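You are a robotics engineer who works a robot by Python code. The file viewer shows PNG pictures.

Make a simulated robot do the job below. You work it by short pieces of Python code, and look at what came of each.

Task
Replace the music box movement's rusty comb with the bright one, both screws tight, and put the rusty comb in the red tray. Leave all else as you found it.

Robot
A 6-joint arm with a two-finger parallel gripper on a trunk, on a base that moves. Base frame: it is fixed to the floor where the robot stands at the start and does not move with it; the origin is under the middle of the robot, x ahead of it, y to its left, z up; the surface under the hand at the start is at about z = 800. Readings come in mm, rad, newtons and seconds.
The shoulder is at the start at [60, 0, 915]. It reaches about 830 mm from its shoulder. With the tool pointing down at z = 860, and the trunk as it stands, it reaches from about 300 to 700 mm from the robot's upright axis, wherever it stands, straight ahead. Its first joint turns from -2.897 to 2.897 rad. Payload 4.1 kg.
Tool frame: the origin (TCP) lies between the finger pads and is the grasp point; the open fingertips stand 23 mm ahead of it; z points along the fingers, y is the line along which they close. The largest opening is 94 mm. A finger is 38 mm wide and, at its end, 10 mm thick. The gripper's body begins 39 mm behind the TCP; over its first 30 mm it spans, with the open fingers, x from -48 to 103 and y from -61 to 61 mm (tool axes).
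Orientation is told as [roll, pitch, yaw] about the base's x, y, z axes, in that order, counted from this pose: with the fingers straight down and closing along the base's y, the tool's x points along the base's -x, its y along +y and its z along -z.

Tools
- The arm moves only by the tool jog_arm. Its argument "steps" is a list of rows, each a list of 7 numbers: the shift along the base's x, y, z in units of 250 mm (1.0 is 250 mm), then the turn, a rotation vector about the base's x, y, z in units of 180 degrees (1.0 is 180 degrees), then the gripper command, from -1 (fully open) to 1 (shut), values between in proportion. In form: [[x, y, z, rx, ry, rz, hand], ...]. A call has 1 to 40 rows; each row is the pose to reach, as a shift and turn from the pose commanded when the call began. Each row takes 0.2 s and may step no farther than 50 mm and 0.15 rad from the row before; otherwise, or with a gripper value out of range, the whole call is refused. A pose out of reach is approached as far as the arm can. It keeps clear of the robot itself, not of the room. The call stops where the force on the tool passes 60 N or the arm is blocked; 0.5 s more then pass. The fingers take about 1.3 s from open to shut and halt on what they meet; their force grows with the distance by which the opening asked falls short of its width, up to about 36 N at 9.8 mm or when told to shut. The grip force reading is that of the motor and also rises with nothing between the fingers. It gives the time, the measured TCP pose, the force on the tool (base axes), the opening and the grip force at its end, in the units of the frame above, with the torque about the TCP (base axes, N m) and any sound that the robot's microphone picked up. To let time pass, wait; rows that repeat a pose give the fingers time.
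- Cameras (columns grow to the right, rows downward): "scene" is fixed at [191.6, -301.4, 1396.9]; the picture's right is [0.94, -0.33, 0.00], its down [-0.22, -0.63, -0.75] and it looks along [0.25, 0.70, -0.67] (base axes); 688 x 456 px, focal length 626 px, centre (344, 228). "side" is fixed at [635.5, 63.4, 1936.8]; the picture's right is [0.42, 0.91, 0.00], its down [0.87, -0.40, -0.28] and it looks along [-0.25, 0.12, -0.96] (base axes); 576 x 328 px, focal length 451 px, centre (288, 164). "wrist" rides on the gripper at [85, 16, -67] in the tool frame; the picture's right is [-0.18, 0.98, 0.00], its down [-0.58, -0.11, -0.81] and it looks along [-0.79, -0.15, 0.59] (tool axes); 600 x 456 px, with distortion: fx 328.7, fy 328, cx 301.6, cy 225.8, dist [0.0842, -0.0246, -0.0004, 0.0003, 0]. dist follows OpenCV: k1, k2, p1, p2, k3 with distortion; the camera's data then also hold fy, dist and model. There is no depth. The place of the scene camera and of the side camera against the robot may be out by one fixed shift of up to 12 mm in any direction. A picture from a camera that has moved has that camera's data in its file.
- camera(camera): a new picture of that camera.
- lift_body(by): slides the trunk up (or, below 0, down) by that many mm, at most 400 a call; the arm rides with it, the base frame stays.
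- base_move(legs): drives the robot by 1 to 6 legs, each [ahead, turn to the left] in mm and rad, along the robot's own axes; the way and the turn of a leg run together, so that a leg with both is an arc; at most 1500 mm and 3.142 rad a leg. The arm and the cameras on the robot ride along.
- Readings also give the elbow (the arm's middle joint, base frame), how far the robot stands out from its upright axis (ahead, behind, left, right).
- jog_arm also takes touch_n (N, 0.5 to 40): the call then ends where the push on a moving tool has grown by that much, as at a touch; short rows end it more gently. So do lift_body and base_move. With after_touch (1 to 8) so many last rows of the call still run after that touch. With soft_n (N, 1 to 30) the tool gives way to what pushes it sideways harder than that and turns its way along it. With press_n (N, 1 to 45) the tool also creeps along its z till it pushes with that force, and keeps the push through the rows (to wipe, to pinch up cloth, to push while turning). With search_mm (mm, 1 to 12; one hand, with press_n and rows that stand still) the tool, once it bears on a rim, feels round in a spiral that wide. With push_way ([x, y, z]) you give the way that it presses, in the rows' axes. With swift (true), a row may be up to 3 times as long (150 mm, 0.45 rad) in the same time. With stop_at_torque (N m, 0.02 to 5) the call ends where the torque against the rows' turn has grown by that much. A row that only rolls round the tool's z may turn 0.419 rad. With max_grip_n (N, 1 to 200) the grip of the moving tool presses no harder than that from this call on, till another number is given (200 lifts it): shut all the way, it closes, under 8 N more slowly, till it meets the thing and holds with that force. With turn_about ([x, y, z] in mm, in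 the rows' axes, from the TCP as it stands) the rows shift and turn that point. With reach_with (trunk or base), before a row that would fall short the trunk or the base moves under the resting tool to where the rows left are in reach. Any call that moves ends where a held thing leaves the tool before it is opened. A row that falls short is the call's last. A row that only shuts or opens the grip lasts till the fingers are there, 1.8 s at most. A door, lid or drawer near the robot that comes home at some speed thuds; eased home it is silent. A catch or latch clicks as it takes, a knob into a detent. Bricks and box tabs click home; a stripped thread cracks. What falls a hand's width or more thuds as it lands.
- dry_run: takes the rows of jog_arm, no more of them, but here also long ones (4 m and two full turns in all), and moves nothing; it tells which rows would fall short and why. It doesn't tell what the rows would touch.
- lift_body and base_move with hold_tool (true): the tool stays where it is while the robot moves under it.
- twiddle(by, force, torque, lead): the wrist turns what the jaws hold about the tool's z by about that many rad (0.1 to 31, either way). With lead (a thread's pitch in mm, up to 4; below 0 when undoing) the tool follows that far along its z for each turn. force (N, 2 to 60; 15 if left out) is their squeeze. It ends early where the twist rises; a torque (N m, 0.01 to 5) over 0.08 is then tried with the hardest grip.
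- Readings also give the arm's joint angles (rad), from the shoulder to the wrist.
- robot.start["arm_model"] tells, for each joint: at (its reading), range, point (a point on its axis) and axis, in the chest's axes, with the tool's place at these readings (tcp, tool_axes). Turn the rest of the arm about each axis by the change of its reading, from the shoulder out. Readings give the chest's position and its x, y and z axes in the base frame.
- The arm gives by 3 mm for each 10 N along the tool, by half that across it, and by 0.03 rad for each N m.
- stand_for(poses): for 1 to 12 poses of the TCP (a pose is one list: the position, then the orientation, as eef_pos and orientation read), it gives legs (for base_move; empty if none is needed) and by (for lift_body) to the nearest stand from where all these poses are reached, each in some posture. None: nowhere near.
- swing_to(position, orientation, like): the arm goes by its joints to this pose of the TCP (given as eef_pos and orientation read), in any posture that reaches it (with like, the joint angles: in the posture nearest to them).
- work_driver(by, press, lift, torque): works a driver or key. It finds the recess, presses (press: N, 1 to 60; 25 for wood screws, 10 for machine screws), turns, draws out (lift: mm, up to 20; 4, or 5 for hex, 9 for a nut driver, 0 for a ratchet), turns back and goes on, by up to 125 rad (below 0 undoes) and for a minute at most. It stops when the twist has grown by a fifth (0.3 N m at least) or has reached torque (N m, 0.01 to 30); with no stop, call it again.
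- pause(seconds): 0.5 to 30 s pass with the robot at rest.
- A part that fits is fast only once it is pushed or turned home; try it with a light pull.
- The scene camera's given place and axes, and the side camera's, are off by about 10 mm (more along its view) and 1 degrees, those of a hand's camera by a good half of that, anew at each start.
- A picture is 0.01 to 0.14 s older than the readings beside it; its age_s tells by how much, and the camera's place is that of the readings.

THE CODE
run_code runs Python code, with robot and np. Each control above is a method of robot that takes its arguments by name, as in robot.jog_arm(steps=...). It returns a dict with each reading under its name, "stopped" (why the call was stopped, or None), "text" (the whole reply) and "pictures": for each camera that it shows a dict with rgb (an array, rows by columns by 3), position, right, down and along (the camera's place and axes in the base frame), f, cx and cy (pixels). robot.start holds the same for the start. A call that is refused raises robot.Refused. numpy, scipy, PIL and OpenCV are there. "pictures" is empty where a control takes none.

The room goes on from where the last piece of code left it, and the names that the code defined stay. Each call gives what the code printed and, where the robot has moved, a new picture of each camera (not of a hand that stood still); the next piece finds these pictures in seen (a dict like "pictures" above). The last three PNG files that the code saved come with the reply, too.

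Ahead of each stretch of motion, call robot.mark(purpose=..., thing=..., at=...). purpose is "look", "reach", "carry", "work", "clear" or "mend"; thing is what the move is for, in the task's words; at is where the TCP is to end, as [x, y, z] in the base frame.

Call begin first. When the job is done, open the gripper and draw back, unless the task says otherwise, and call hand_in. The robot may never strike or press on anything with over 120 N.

Request:
begin()

```text
The code runs in /workdir/runs/start0.
time_s: 0.0
eef_pos: [394.2, 169.5, 1031.9]
orientation: [0.0, -0.002, 0.002]
ft_force: [-0.2, -0.1, 0.4]
moment: [-0.01, 0.02, -0.03]
grip_width: 93.8
finger_force: 0.0
joint angles: [-0.454, 0.026, 0.0, 1.714, 0.003, 1.407, 0.454]
elbow: [101.1, 18.3, 1225.6]
trunk travel left (down, up): [-345.0, 245.0]
robot x, y, heading: [-0.6, 1.3, 0.001]
stands out: [444.0, 257.0, 290.0, 268.0]
chest position: [-7.9, 0.2, 916.3]
chest axes: [[1.0, 0.0, 0.0077], [0.0, 1.0, -0.0001], [-0.0077, 0.0001, 1.0]]
at 0 s; pictures: scene, wrist, side
```

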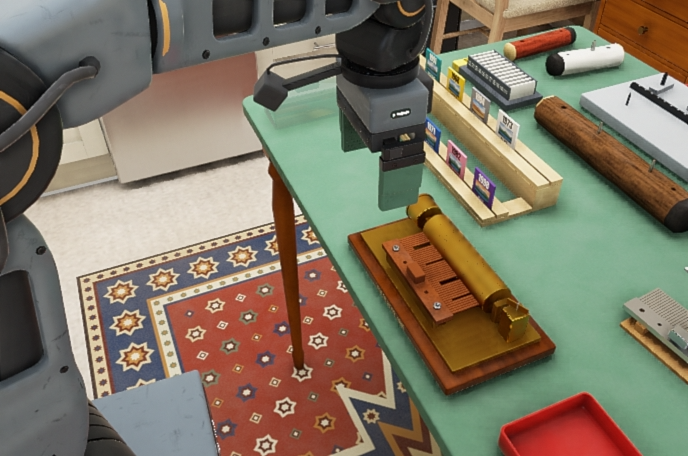

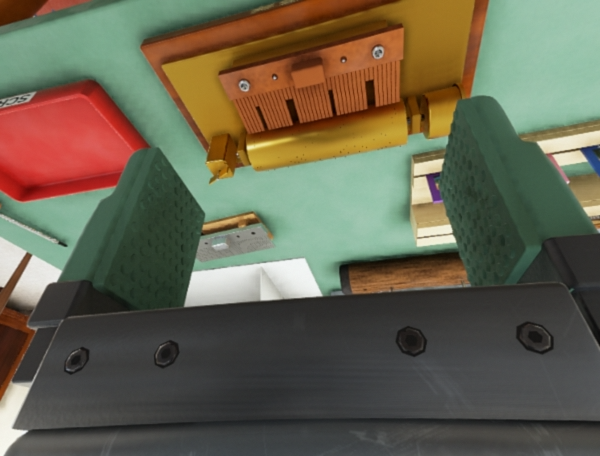

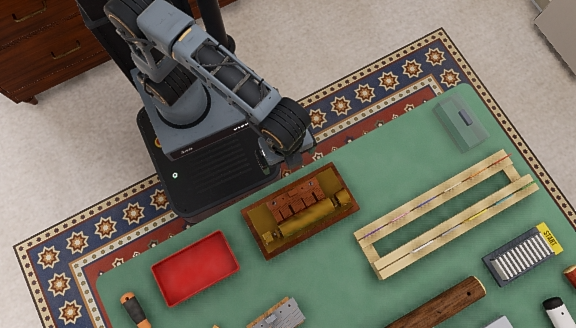

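```python
from PIL import Image
import cv2, json
print(robot.start.keys())
print(robot.start['text'])
print(robot.start['arm_model'])
P=robot.start['pictures']
for k,v in P.items():
    print(k,{a:(b if a!='rgb' else b.shape) for a,b in v.items()})
def crop(p,box,s,name):
    im=Image.fromarray(p['rgb'] if isinstance(p,dict) else p).crop(box)
    im=im.resize((int(im.width*s),int(im.height*s)),Image.BICUBIC); im.save(name)
crop(P['scene'],(330,170,688,456),3.5,'a.png')
crop(P['side'],(90,140,400,328),4,'b.png')
crop(P['wrist'],(0,0,600,300),2.3,'c.png')
```

```text
dict_keys(['stopped', 'text', 'time_s', 'eef_pos', 'orientation', 'ft_force', 'moment', 'grip_width', 'finger_force', 'joint angles', 'elbow', 'trunk travel left (down, up)', 'robot x, y, heading', 'stands out', 'chest position', 'chest axes', 'pictures', 'arm_model'])
time_s: 0.0
eef_pos: [394.2, 169.5, 1031.9]
orientation: [0.0, -0.002, 0.002]
ft_force: [-0.2, -0.1, 0.4]
moment: [-0.01, 0.02, -0.03]
grip_width: 93.8
finger_force: 0.0
joint angles: [-0.454, 0.026, 0.0, 1.714, 0.003, 1.407, 0.454]
elbow: [101.1, 18.3, 1225.6]
trunk travel left (down, up): [-345.0, 245.0]
robot x, y, heading: [-0.6, 1.3, 0.001]
stands out: [444.0, 257.0, 290.0, 268.0]
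chest position: [-7.9, 0.2, 916.3]
chest axes: [[1.0, 0.0, 0.0077], [0.0, 1.0, -0.0001], [-0.0077, 0.0001, 1.0]]
{'at': [-0.45361, 0.02583, 0.0, 1.71461, 0.00314, 1.40726, 0.45309], 'range': [[-2.86234, 2.86234], [-1.46608, 2.05949], [0.0, 0.0], [0.03491, 2.56563], [-2.86234, 2.86234], [-2.00713, 2.00713], [-3.00197, 3.00197]], 'point': [[65.8, -0.1, -162.8], [67.0, -0.1, -1.9], [69.9, 1.0, 91.7], [109.2, 19.3, 308.9], [210.4, 68.5, 325.6], [413.0, 167.4, 285.4], [412.0, 167.5, 215.4]], 'axis': [[-0.0077, 0.0001, -1.0], [-0.4382, 0.8989, 0.0035], [0.0, 0.0, 0.0], [-0.4382, 0.8989, 0.0035], [0.8847, 0.4319, -0.1755], [-0.4377, 0.8991, 0.0065], [-0.0144, 0.0002, -0.9999]], 'slides': [False, False, False, False, False, False, False], 'tcp': [410.4, 167.5, 108.4], 'tool_axes': [[-0.9999, 0.0, 0.0144], [0.0, 1.0, 0.0002], [-0.0144, 0.0002, -0.9999]]}
scene {'position': array([ 191.6, -301.4, 1396.9]), 'right': array([ 0.943 , -0.3327,  0.    ]), 'down': array([-0.2215, -0.6276, -0.7464]), 'along': array([ 0.2483,  0.7038, -0.6655]), 'f': 626.4, 'cx': 344.0, 'cy': 228.0, 'age_s': 0.11, 'rgb': (456, 688, 3)}
wrist {'position': array([ 310.3,  185.4, 1100.7]), 'right': array([1.853e-01, 9.827e-01, 8.000e-04]), 'down': array([ 0.579 , -0.1098,  0.8079]), 'along': array([ 0.794 , -0.1492, -0.5893]), 'f': 328.7, 'cx': 301.6, 'cy': 225.8, 'fy': 328.0, 'dist': array([ 0.0842, -0.0246, -0.0004,  0.0003,  0.    ]), 'model': 'radial', 'age_s': 0.044, 'rgb': (456, 600, 3)}
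side {'position': array([ 635.5,   63.4, 1936.8]), 'right': array([0.421 , 0.9071, 0.    ]), 'down': array([ 0.8708, -0.4041, -0.28  ]), 'along': array([-0.254 ,  0.1179, -0.96  ]), 'f': 450.6, 'cx': 288.0, 'cy': 164.0, 'age_s': 0.047, 'rgb': (328, 576, 3)}
at 0 s; pictures: a.png, b.png, c.png
```

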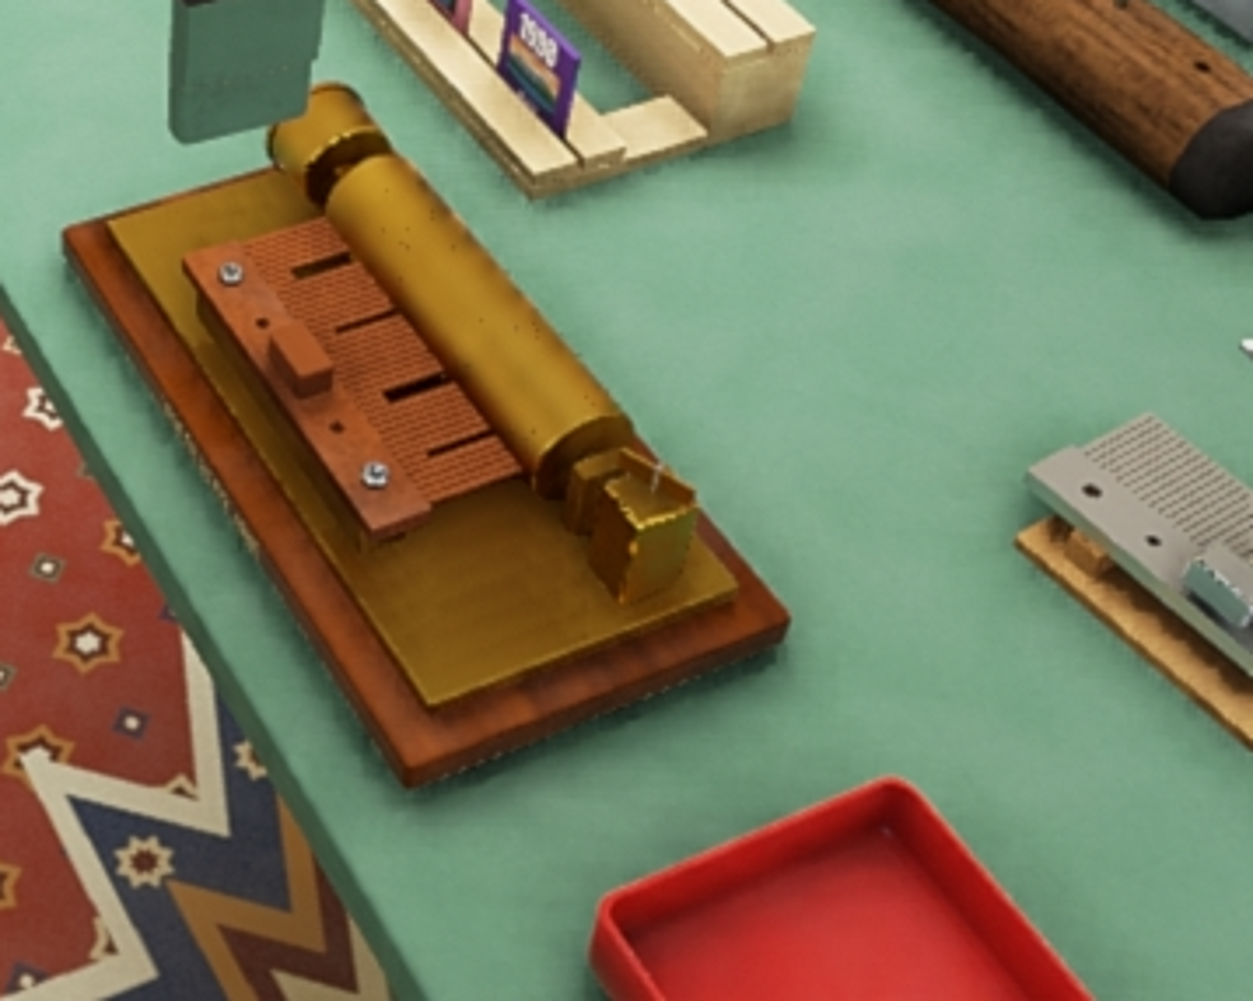

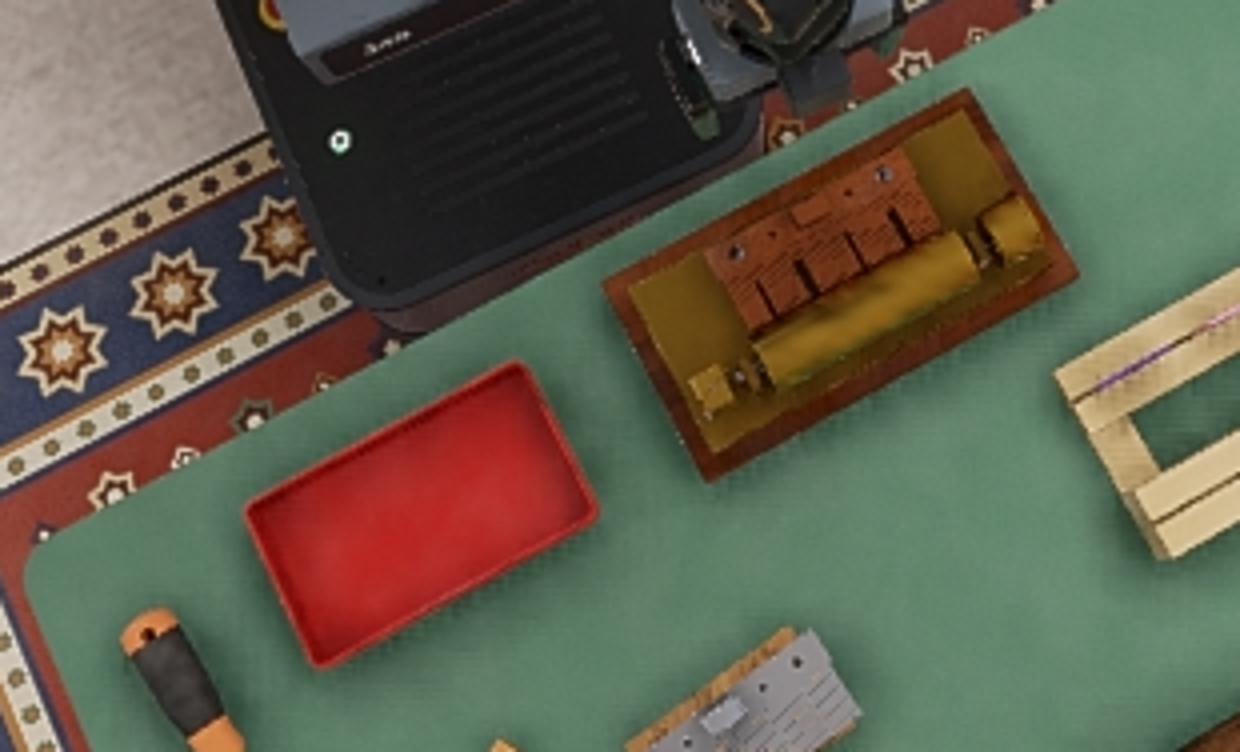

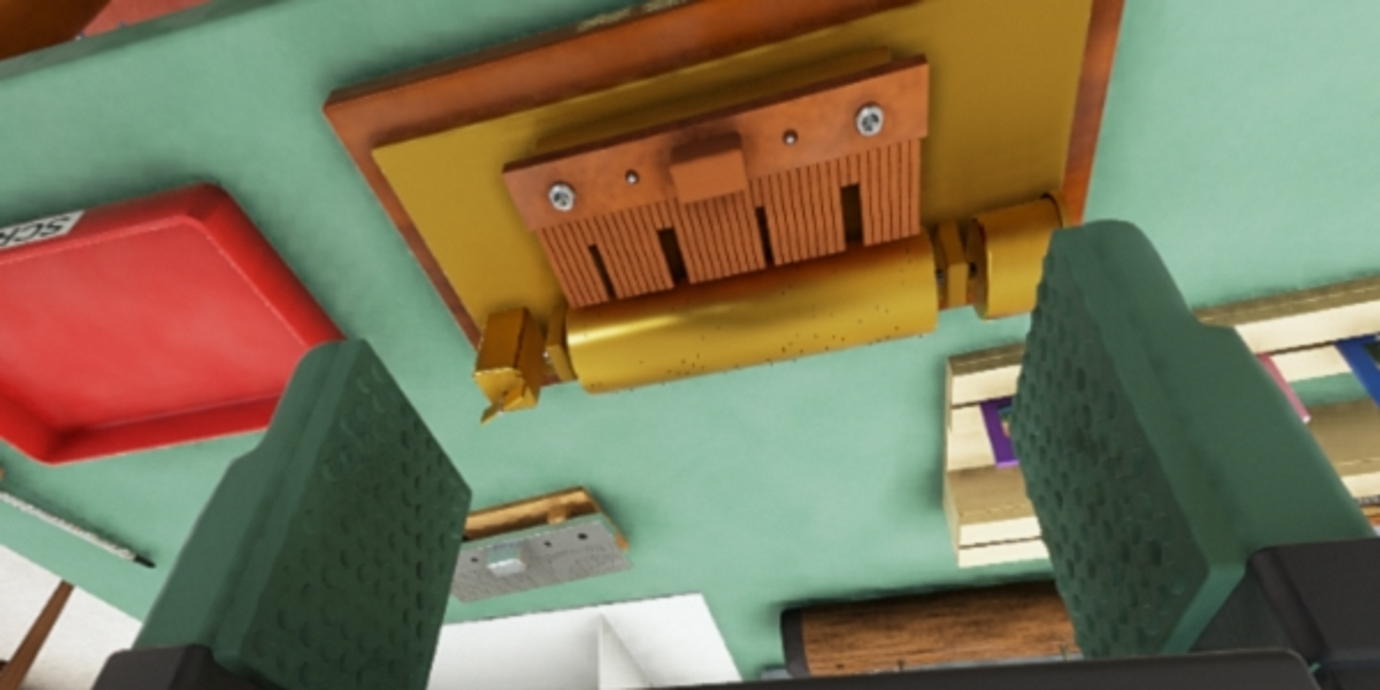

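```python
from scipy.spatial.transform import Rotation as Rot
def ray(p,u,v):
    f=p['f'];fy=p.get('fy',f)
    if 'dist' in p:
        K=np.array([[f,0,p['cx']],[0,fy,p['cy']],[0,0,1]])
        x,y=cv2.undistortPointsIter(np.array([[[u,v]]],float),K,np.array(p['dist']),None,None,(3,50,1e-8))[0,0]
    else: x=(u-p['cx'])/f;y=(v-p['cy'])/fy
    d=np.array(p['along'])+x*np.array(p['right'])+y*np.array(p['down'])
    return np.array(p['position'],float),d/np.linalg.norm(d)
def onz(p,u,v,z):
    o,d=ray(p,u,v);return o+d*(z-o[2])/d[2]
def proj(p,X):
    X=np.atleast_2d(np.array(X,float))-p['position']
    c=np.stack([X@p['right'],X@p['down'],X@p['along']],1)
    f=p['f'];fy=p.get('fy',f)
    K=np.array([[f,0,p['cx']],[0,fy,p['cy']],[0,0,1]])
    r=cv2.projectPoints(c,np.zeros(3),np.zeros(3),K,np.array(p.get('dist',np.zeros(5)),float))[0][:,0]
    return r if len(r)>1 else r[0]
def tri(obs):
    A=np.zeros((3,3));b=np.zeros(3);R=[ray(*o) for o in obs]
    for o,d in R:
        M=np.eye(3)-np.outer(d,d);A+=M;b+=M@o
    X=np.linalg.solve(A,b)
    return X,[round(float(np.linalg.norm(np.cross(X-o,d))),2) for o,d in R]
np.set_printoptions(precision=2,suppress=True)
S,W,D=P['scene'],P['wrist'],P['side']
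def sc(x,y):return (S,330+x/3.5-.5,170+y/3.5-.5)
def sd(x,y):return (D,90+x/4-.5,140+y/4-.5)
def wr(x,y):return (W,x/2.3-.5,y/2.3-.5)
for n,o in dict(sA=[sc(230,272),sd(883,175),wr(870,120)],sB=[sc(375,474),sd(735,252),wr(561,197)],pinA=[sc(262,323),sd(849,193),wr(790,137)],pinB=[sc(336,428),sd(770,235),wr(632,177)],basecorner=[sc(408,765),sd(603,283),wr(325,107)],plate=[sc(430,700),sd(629,287),wr(373,151)],hole=[sc(1092,490),sd(797,662),wr(583,537)],ph=[sc(1153,541),sd(763,688),wr(548,544)]).items():
    print(n,tri(o),tri(o[:2])[0],tri(o[1:])[0],tri([o[0],o[2]])[0])
for n,q in dict(butt=(143,612),neck=(215,745),wood=(500,742),t1=(245,510),t2=(520,358),t3=(600,515),t4=(320,668)).items():
    print(n,onz(*sd(*q),815))
print('tip',onz(*wr(153,565),810),onz(*wr(0,495),812))
crop(P['side'],(90,260,330,328),6,'b.png')
crop(P['wrist'],(0,160,300,320),5,'c.png')
```

```text
sA (array([430.49, 214.78, 869.25]), [11.81, 12.84, 2.63]) [429.37 215.57 866.38] [423.96 216.58 887.81] [442.54 217.32 853.36]
sB (array([436.91, 114.47, 867.57]), [13.14, 13.39, 3.73]) [435.24 112.7  867.95] [429.35 121.45 886.17] [449.08 112.51 853.61]
pinA (array([431.96, 191.1 , 866.37]), [12.62, 13.6, 2.95]) [430.7  191.66 863.45] [424.85 194.17 886.95] [444.31 192.15 850.54]
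pinB (array([435.43, 138.51, 865.25]), [12.55, 12.84, 3.94]) [433.73 136.97 864.78] [428.21 144.18 884.7 ] [447.67 137.93 850.53]
basecorner (array([413.49,  34.28, 829.01]), [12.99, 14.07, 4.69]) [411.13  31.94 831.78] [407.6   44.45 848.1 ] [423.95  29.88 816.49]
plate (array([425.23,  47.57, 839.76]), [13.95, 14.67, 4.6]) [422.96  45.07 842.51] [418.29  57.72 858.95] [436.84  43.22 826.32]
hole (array([665.74,  47.2 , 841.54]), [15.67, 13.48, 3.29]) [663.81  44.45 847.51] [655.09  55.17 847.98] [686.72  43.37 827.49]
ph (array([670.51,  23.25, 840.53]), [15.79, 13.52, 3.48]) [668.33  20.51 847.03] [659.91  31.69 846.67] [691.3   18.56 826.85]
butt [ 465.34 -287.18  815.  ]
neck [ 554.42 -273.56  815.  ]
wood [ 623.29 -121.21  815.  ]
t1 [ 434.82 -211.32  815.  ]
t2 [419.77 -24.39 815.  ]
t3 [528.39 -16.76 815.  ]
t4 [ 539.93 -202.4   815.  ]
tip [ 683.94 -261.88  810.  ] [ 597.82 -286.43  812.  ]
at 0 s; pictures: b.png, c.png
```

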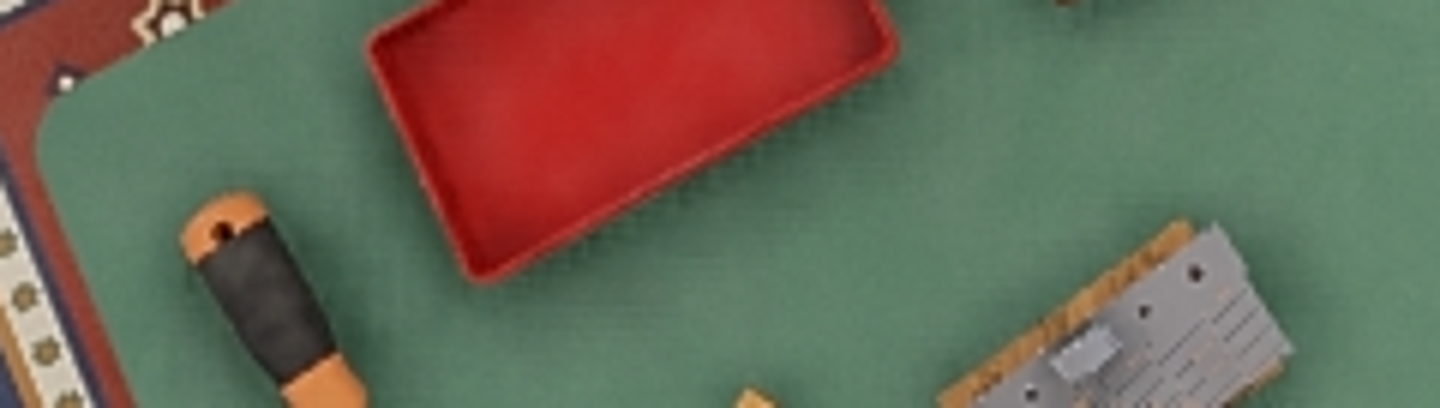

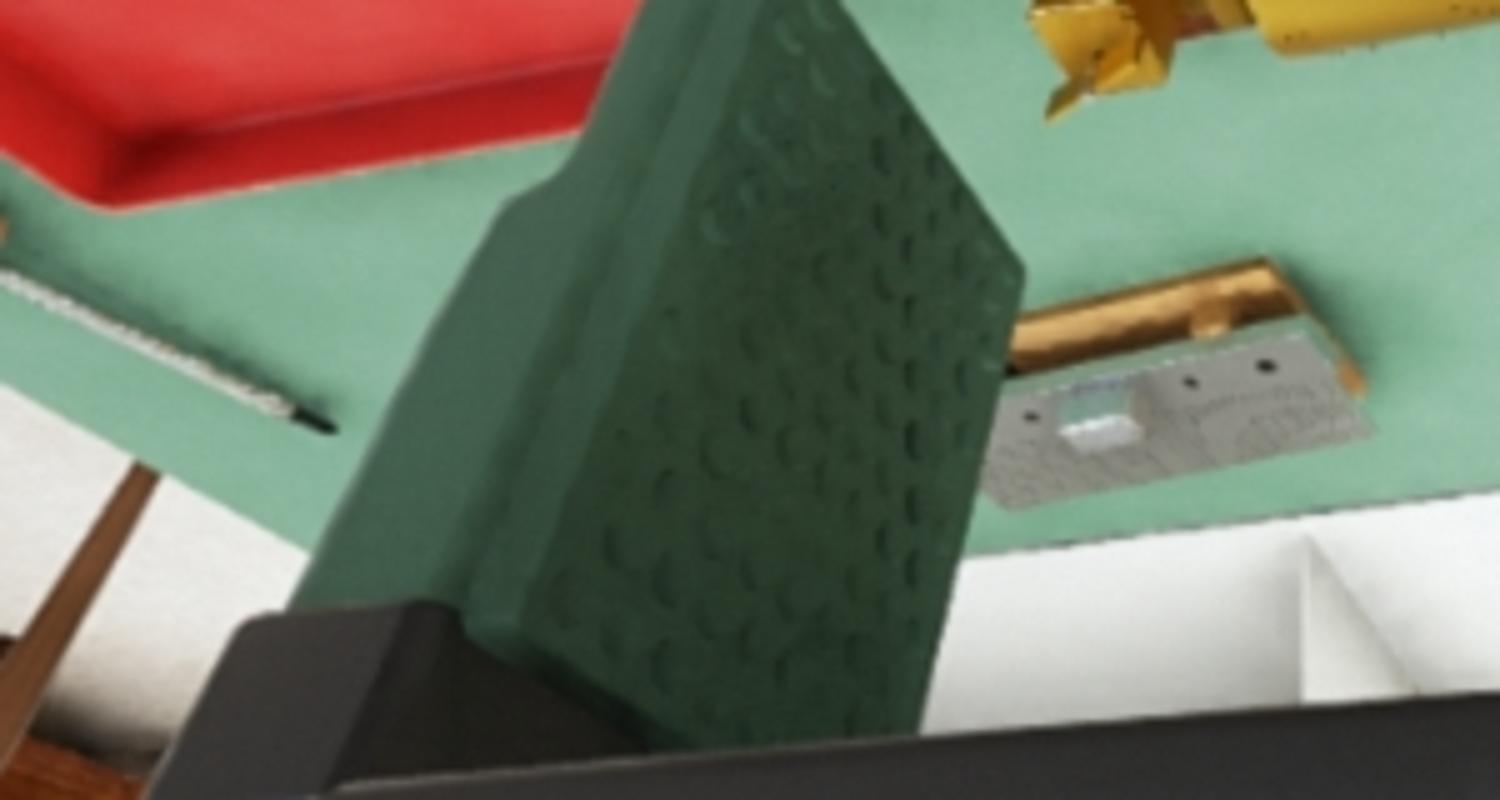

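```python
R0=np.diag([-1.,1,-1])
def Rof(o): return Rot.from_euler('xyz',o).as_matrix()@R0
def eul(R): return Rot.from_matrix(R@R0).as_euler('xyz')
st=dict(robot.start); LOG=[]
def keep(r,name=None):
    global st
    st=r
    if r.get('pictures') and 'wrist' in r['pictures']:
        LOG.append(dict(name=name,pos=np.array(r['eef_pos']),R=Rof(r['orientation']),w=r['grip_width'],pics=r['pictures']))
    print(name,'#%d'%(len(LOG)-1),'t',r['time_s'],'pos',r['eef_pos'],'ori',r['orientation'],'F',r['ft_force'],'M',r['moment'],'w',r['grip_width'],'ff',r['finger_force'],'stop',r['stopped'])
    return r
keep(robot.start,'start')
G=[-1.0]
def gw(w): return float(np.clip(1-2*w/94.,-1,1))
def mkrows(way,g=None,v=40,w=0.13,p0=None,Ra=None,ease=True):
    # way: list of (pos,R or None); smooth path by arc length
    p0=np.array(st['eef_pos'],float) if p0 is None else p0
    Ra=Rof(st['orientation']) if Ra is None else Ra
    ps=[p0];Rs=[Ra]
    for p,R in way:
        ps.append(np.array(p,float));Rs.append(Rs[-1] if R is None else R)
    L=[max(np.linalg.norm(ps[i+1]-ps[i])/v,Rot.from_matrix(Rs[i+1]@Rs[i].T).magnitude()/w,1e-6) for i in range(len(way))]
    C=np.r_[0,np.cumsum(L)];T=C[-1]
    n=int(np.ceil(T))
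    if ease and n>=2:
        n=int(np.ceil(T+1)); wts=np.ones(n);wts[0]=wts[-1]=.5
    else: wts=np.ones(max(n,1))
    ss=np.cumsum(wts)/wts.sum()*T
    rows=[]
    for s in ss:
        i=min(np.searchsorted(C,s-1e-9)-1,len(way)-1);i=max(i,0);a=(s-C[i])/L[i]
        p=ps[i]+a*(ps[i+1]-ps[i])
        R=Rot.from_rotvec(a*Rot.from_matrix(Rs[i+1]@Rs[i].T).as_rotvec()).as_matrix()@Rs[i]
        rows.append([*((p-p0)/250),*(Rot.from_matrix(R@Ra.T).as_rotvec()/np.pi),G[0] if g is None else g])
    return [[float(x) for x in r] for r in rows]
def go(way,g=None,name=None,v=40,w=0.13,**kw):
    rows=mkrows(way,g,v,w)
    if g is not None:G[0]=g
    return keep(robot.jog_arm(steps=rows,**kw),name)
robot.mark(purpose='look',thing='screwdriver and the wooden block beside it',at=[430,-130,1000])
r=go([([405,30,1015],R0)],name='v1');print(r['text'],r['pictures'].keys())
r=go([([430,-130,1000],R0)],name='v2')
crop(LOG[1]['pics']['wrist'],(0,0,600,320),2.3,'a.png')
crop(LOG[2]['pics']['wrist'],(0,0,600,320),2.3,'b.png')
```

```text
start #0 t 0.0 pos [394.2, 169.5, 1031.9] ori [0.0, -0.002, 0.002] F [-0.2, -0.1, 0.4] M [-0.01, 0.02, -0.03] w 93.8 ff 0.0 stop None
v1 #0 t 2.1 pos [407.7, 28.9, 1013.0] ori [0.0, -0.002, 0.002] F [-0.5, -0.1, -0.3] M [0.01, 0.04, -0.02] w 93.8 ff 0.1 stop None
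time_s: 2.1
eef_pos: [407.7, 28.9, 1013.0]
orientation: [0.0, -0.002, 0.002]
ft_force: [-0.5, -0.1, -0.3]
moment: [0.01, 0.04, -0.02]
grip_width: 93.8
finger_force: 0.1
joint angles: [-0.079, -0.051, 0.0, 1.854, 0.0, 1.346, 0.079]
elbow: [81.2, 4.0, 1226.8]
joints allow a turn about the tool's z of: [2.793, -2.967]
trunk travel left (down, up): [-345.0, 245.0]
robot x, y, heading: [-0.6, 1.3, 0.001]
stands out: [455.0, 257.0, 290.0, 268.0]
chest position: [-7.8, 0.2, 916.3]
chest axes: [[1.0, 0.0, 0.0076], [0.0, 1.0, -0.0001], [-0.0076, 0.0001, 1.0]] dict_keys([])
v2 #0 t 3.8 pos [429.6, -132.0, 1000.7] ori [0.002, -0.002, 0.002] F [0.1, 0.2, -0.4] M [-0.01, 0.02, 0.02] w 93.8 ff 0.1 stop None
Traceback (most recent call last):
  File "code3", line 44, in <module>
    crop(LOG[1]['pics']['wrist'],(0,0,600,320),2.3,'a.png')
         ~~~^^^
IndexError: list index out of range
at 4 s; pictures: scene, wrist, side
```

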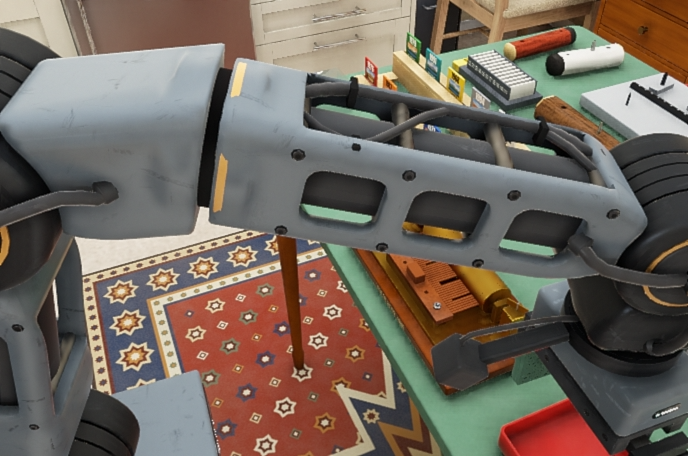

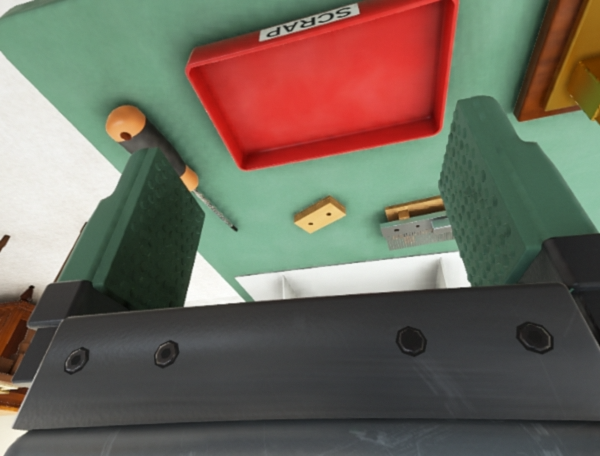

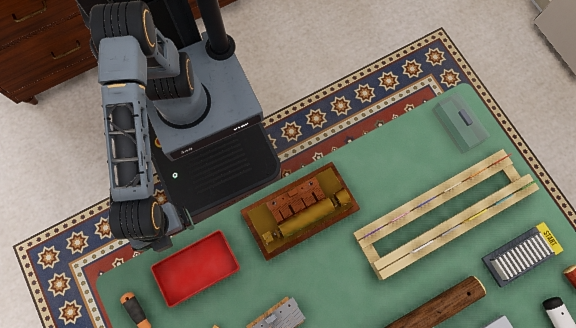

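```python
def snap(name=None,n=1,cams=('wrist',)):
    pics={}
    for c in cams:
        rs=[robot.camera(camera=c) for _ in range(n)]
        p=dict(rs[-1]['pictures'][c]); p['rgb']=np.mean([x['pictures'][c]['rgb'] for x in rs],0).round().astype(np.uint8); pics[c]=p
    LOG.append(dict(name=name,pos=np.array(st['eef_pos']),R=Rof(st['orientation']),w=st['grip_width'],pics=pics))
    print('snap',name,len(LOG)-1)
    return pics[cams[0]]
print(robot.camera(camera='wrist')['text'])
W2=snap('v2',3,('wrist','side','scene'))
print({k:v for k,v in W2.items() if k!='rgb'})
crop(W2,(0,0,300,310),4,'a.png')
crop(W2,(270,170,470,270),6,'b.png')
crop(LOG[-1]['pics']['side'],(400,70,576,200),6,'c.png')
```

```text
taken
snap v2 1
{'position': array([ 342.9, -114.6, 1068.5]), 'right': array([0.18, 0.98, 0.  ]), 'down': array([ 0.58, -0.11,  0.81]), 'along': array([ 0.79, -0.15, -0.59]), 'f': 328.7, 'cx': 301.6, 'cy': 225.8, 'fy': 328.0, 'dist': array([ 0.08, -0.02, -0.  ,  0.  ,  0.  ]), 'model': 'radial', 'age_s': 0.027}
at 4 s; pictures: a.png, b.png, c.png
```

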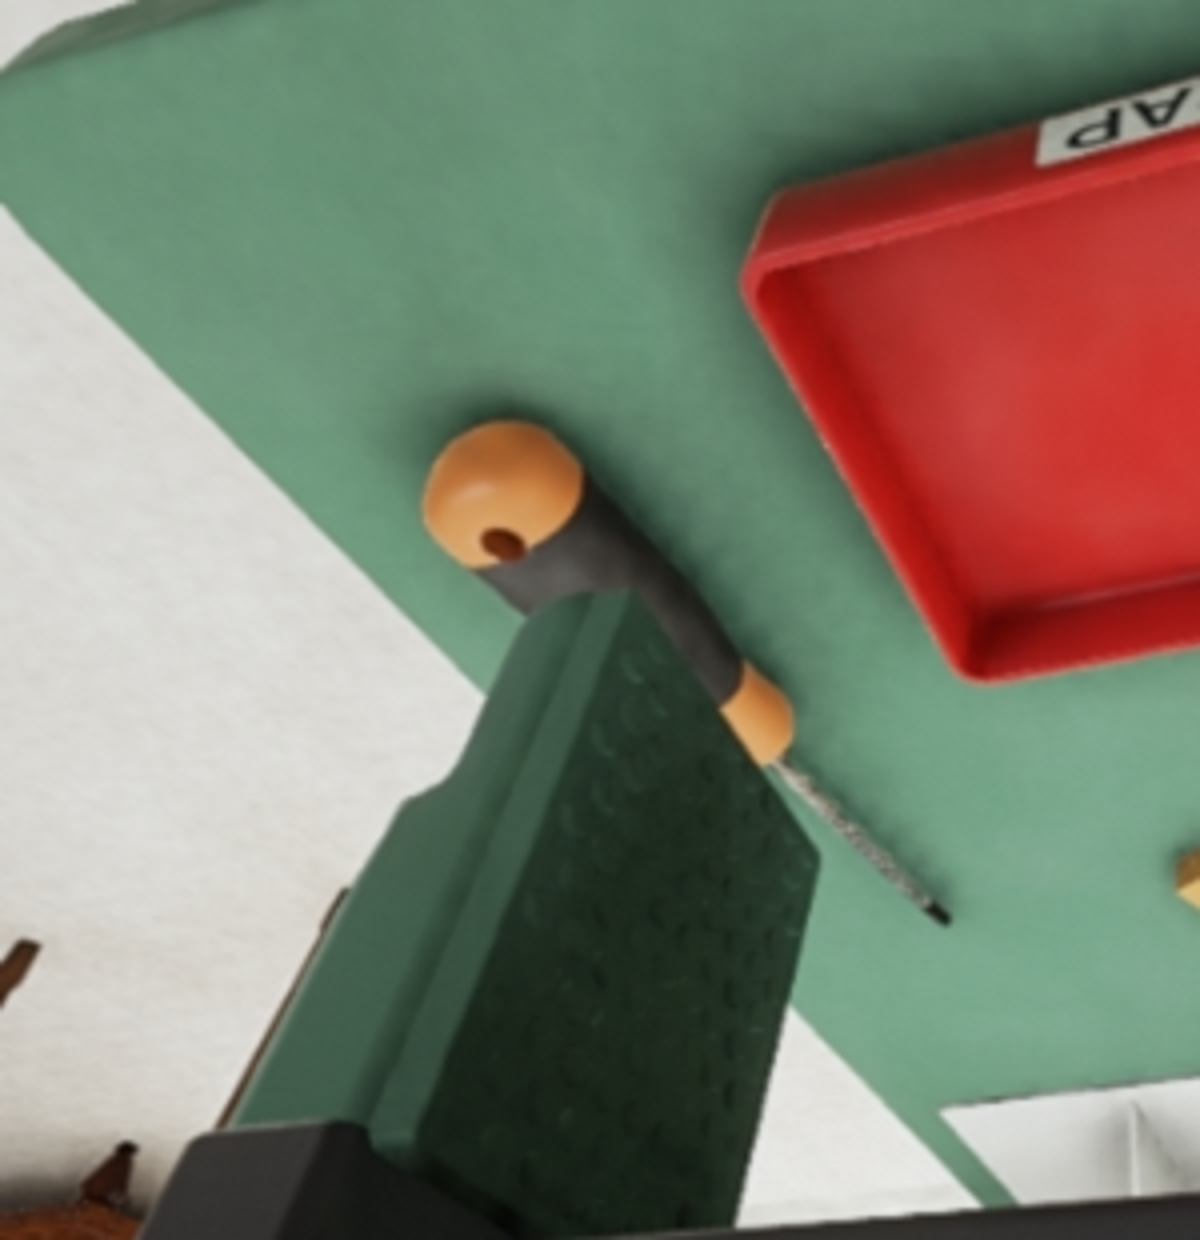

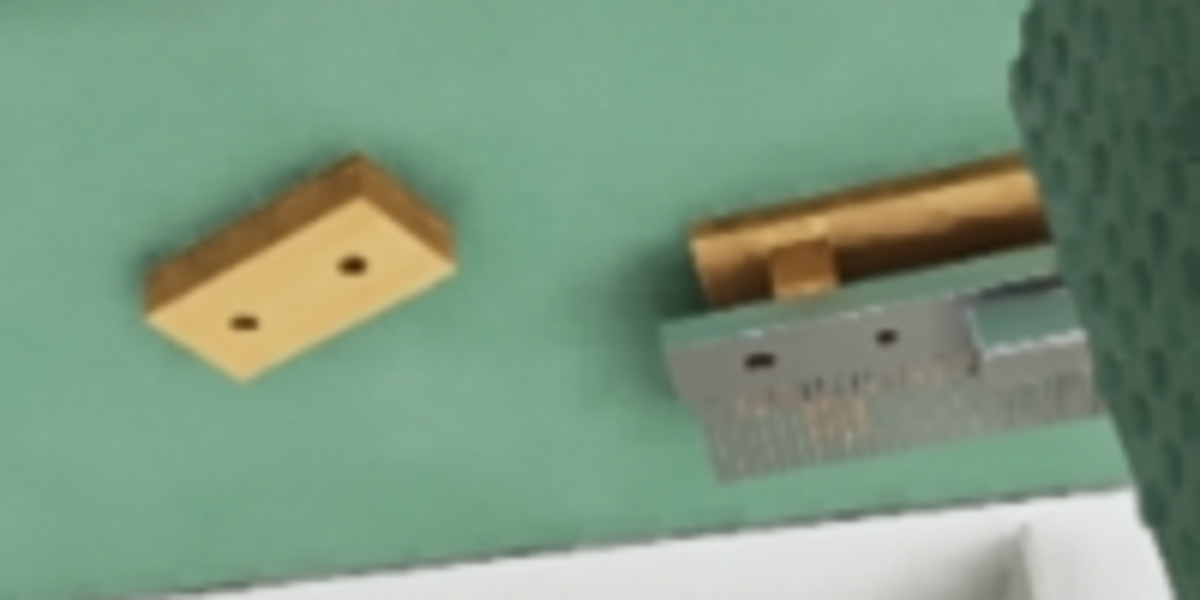

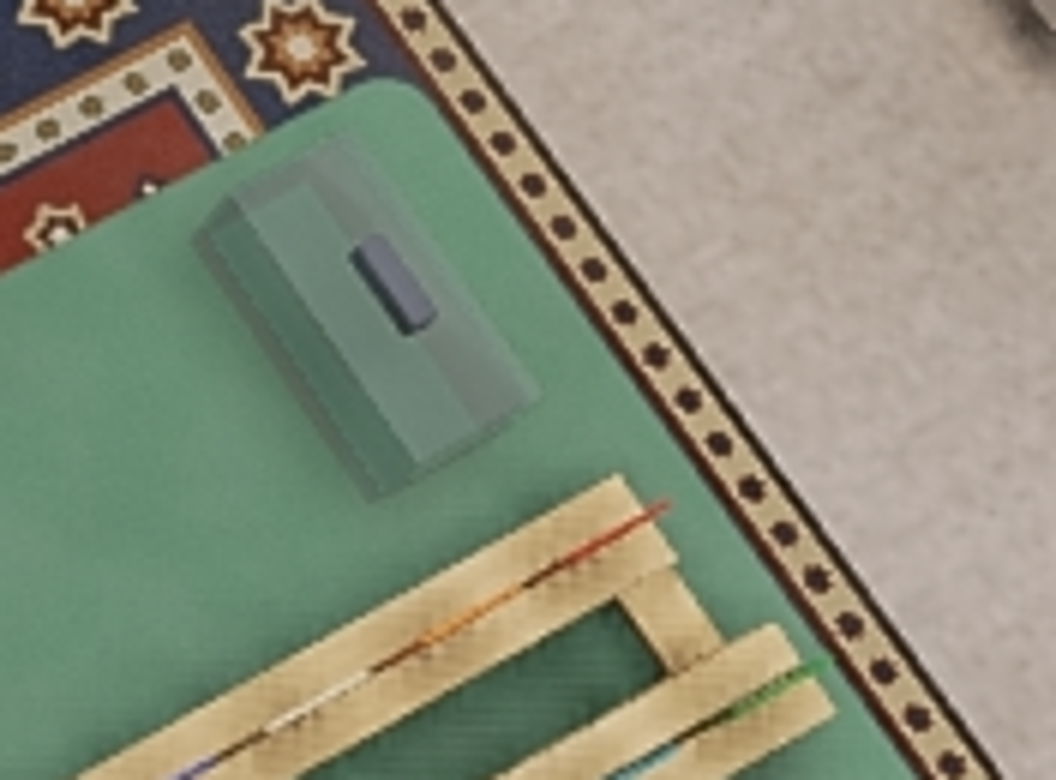

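```python
def a2(x,y):return (W2,x/4-.5,y/4-.5)
def b2(x,y):return (W2,270+x/6-.5,170+y/6-.5)
def c1(x,y):return (W,x/5-.5,160+y/5-.5)
print('tip',tri([a2(950,923),c1(340,432)]))
print('pinhole2',tri([b2(886,337),c1(1031,415)]))
print('tray far corner',tri([a2(972,682),c1(100,210)]))
print('basecorner top',tri([(W2,518.5,121),wr(325,107)]))
print('white box corner?',onz(*a2(940,1110),850))
for z in (800,):
    print('side edge',[onz(*a2(*q),z) for q in [(30,237),(250,462),(485,695),(790,1003),(985,1200)]])
    print('front edge',[onz(*a2(*q),z) for q in [(70,45),(230,0)]])
    print('front edge W',[onz(*wr(*q),z) for q in [(0,78),(290,0)]])
    print('front edge side',[onz(*sd(*q),z) for q in [(50,537),(400,350),(760,160)]])
print('hole',onz(*a2(503,545),832),'butt',onz(*a2(503,490),817),'neck',onz(*a2(775,762),815),'tip',onz(*a2(950,923),812))
print('block',onz(*b2(352,265),815),onz(*b2(244,323),815))
crop(W2,(400,0,600,160),5,'a.png')
```

```text
tip (array([ 694.27, -271.19,  803.13]), [0.55, 0.55])
pinhole2 (array([695.43, -34.56, 826.12]), [0.01, 0.01])
tray far corner (array([ 564.33, -216.17,  826.37]), [0.57, 0.57])
basecorner top (array([462.02,  17.8 , 854.58]), [54.98, 54.98])
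white box corner? [ 740.43 -285.63  850.  ]
side edge [array([ 441.14, -368.58,  800.  ]), array([ 492.94, -366.25,  800.  ]), array([ 568.96, -360.97,  800.  ]), array([ 736.46, -350.05,  800.  ]), array([ 926.81, -335.83,  800.  ])]
front edge [array([ 413.21, -331.66,  800.  ]), array([ 411.51, -298.91,  800.  ])]
front edge W [array([401.35, -87.34, 800.  ]), array([395.47,  30.03, 800.  ])]
front edge side [array([ 397.03, -329.05,  800.  ]), array([380.32, -92.35, 800.  ]), array([363.52, 165.27, 800.  ])]
hole [ 501.82 -299.74  832.  ] butt [ 498.37 -302.28  817.  ] neck [ 593.73 -285.23  815.  ] tip [ 681.65 -265.7   812.  ]
block [ 664.85 -140.75  815.  ] [ 680.6  -166.03  815.  ]
at 4 s; pictures: a.png
```

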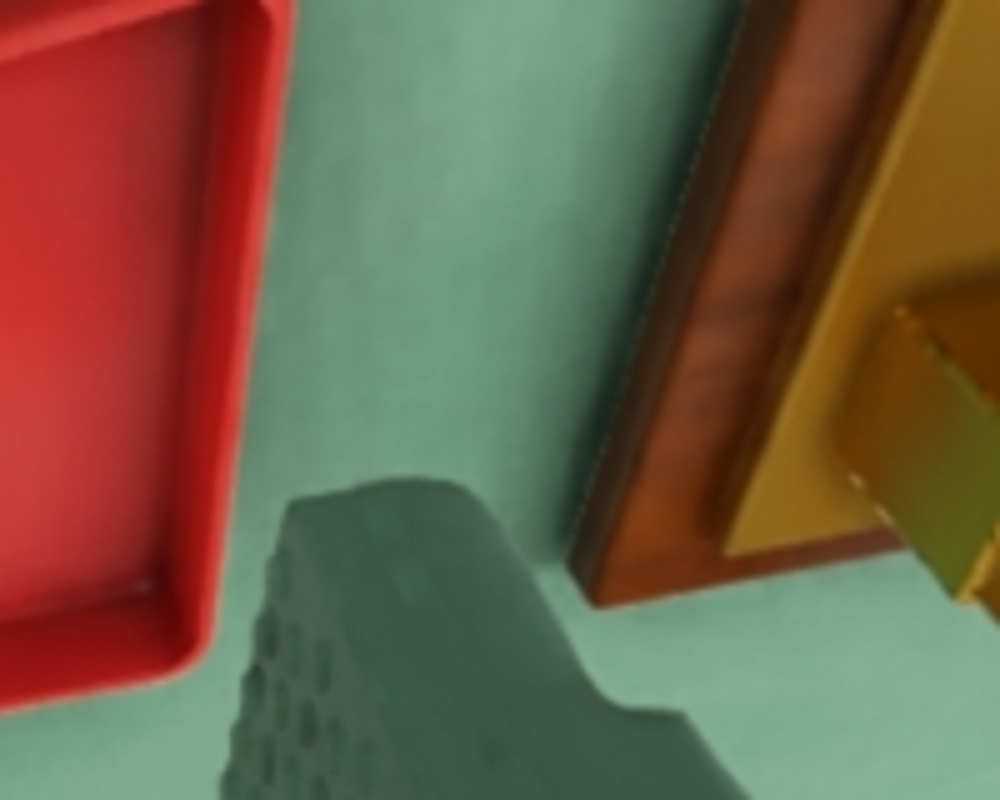

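```python
np.set_printoptions(precision=4,suppress=True)
for L in LOG:
    p=L['pics']['wrist'];R=L['R']
    print(R.T@(p['position']-L['pos']),R.T@p['right'],R.T@p['down'],R.T@p['along'])
np.set_printoptions(precision=2,suppress=True)
L=LOG[1]
for x in (19,-19):
    for y in(-46.9,46.9):
        print(x,y,proj(W2,L['pos']+L['R']@np.array([x,y,23])))
crop(W2,(20,130,230,340),5,'a.png');crop(W2,(420,80,600,300),5,'b.png')
for pose in ([395,-300,816,0,-np.pi/2,0.08],[395,-300,816,0,-np.pi/2,-0.3],[450,215,1050,0,0,0],[450,112,1050,0,0,1.5],[695,-10,850,0,0,0.2],[680,-166,840,0,0,0.2]):
    print(pose,robot.stand_for(poses=[pose])['text'])
```

```text
[ 83.7303  16.0678 -68.9676] [-0.1873  0.9823 -0.0004] [-0.5804 -0.111  -0.8067] [-0.7925 -0.1508  0.5909]
[ 86.5293  17.7093 -67.9379] [-0.1861  0.9825  0.0001] [-0.5812 -0.1098 -0.8064] [-0.7923 -0.1502  0.5915]
19 -46.9 [155.91 148.69]
19 46.9 [436.44 104.18]
-19 -46.9 [202.96 214.79]
-19 46.9 [422.47 187.84]
[395, -300, 816, 0, -1.5707963267948966, 0.08] legs: []
by: 0.0
[395, -300, 816, 0, -1.5707963267948966, -0.3] legs: []
by: 0.0
[450, 215, 1050, 0, 0, 0] legs: []
by: 100.0
[450, 112, 1050, 0, 0, 1.5] legs: []
by: 0.0
[695, -10, 850, 0, 0, 0.2] legs: [[150.0, 0.0]]
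by: 0.0
[680, -166, 840, 0, 0, 0.2] legs: [[150.0, 0.0]]
by: 0.0
at 4 s; pictures: scene, wrist, side, a.png, b.png
```

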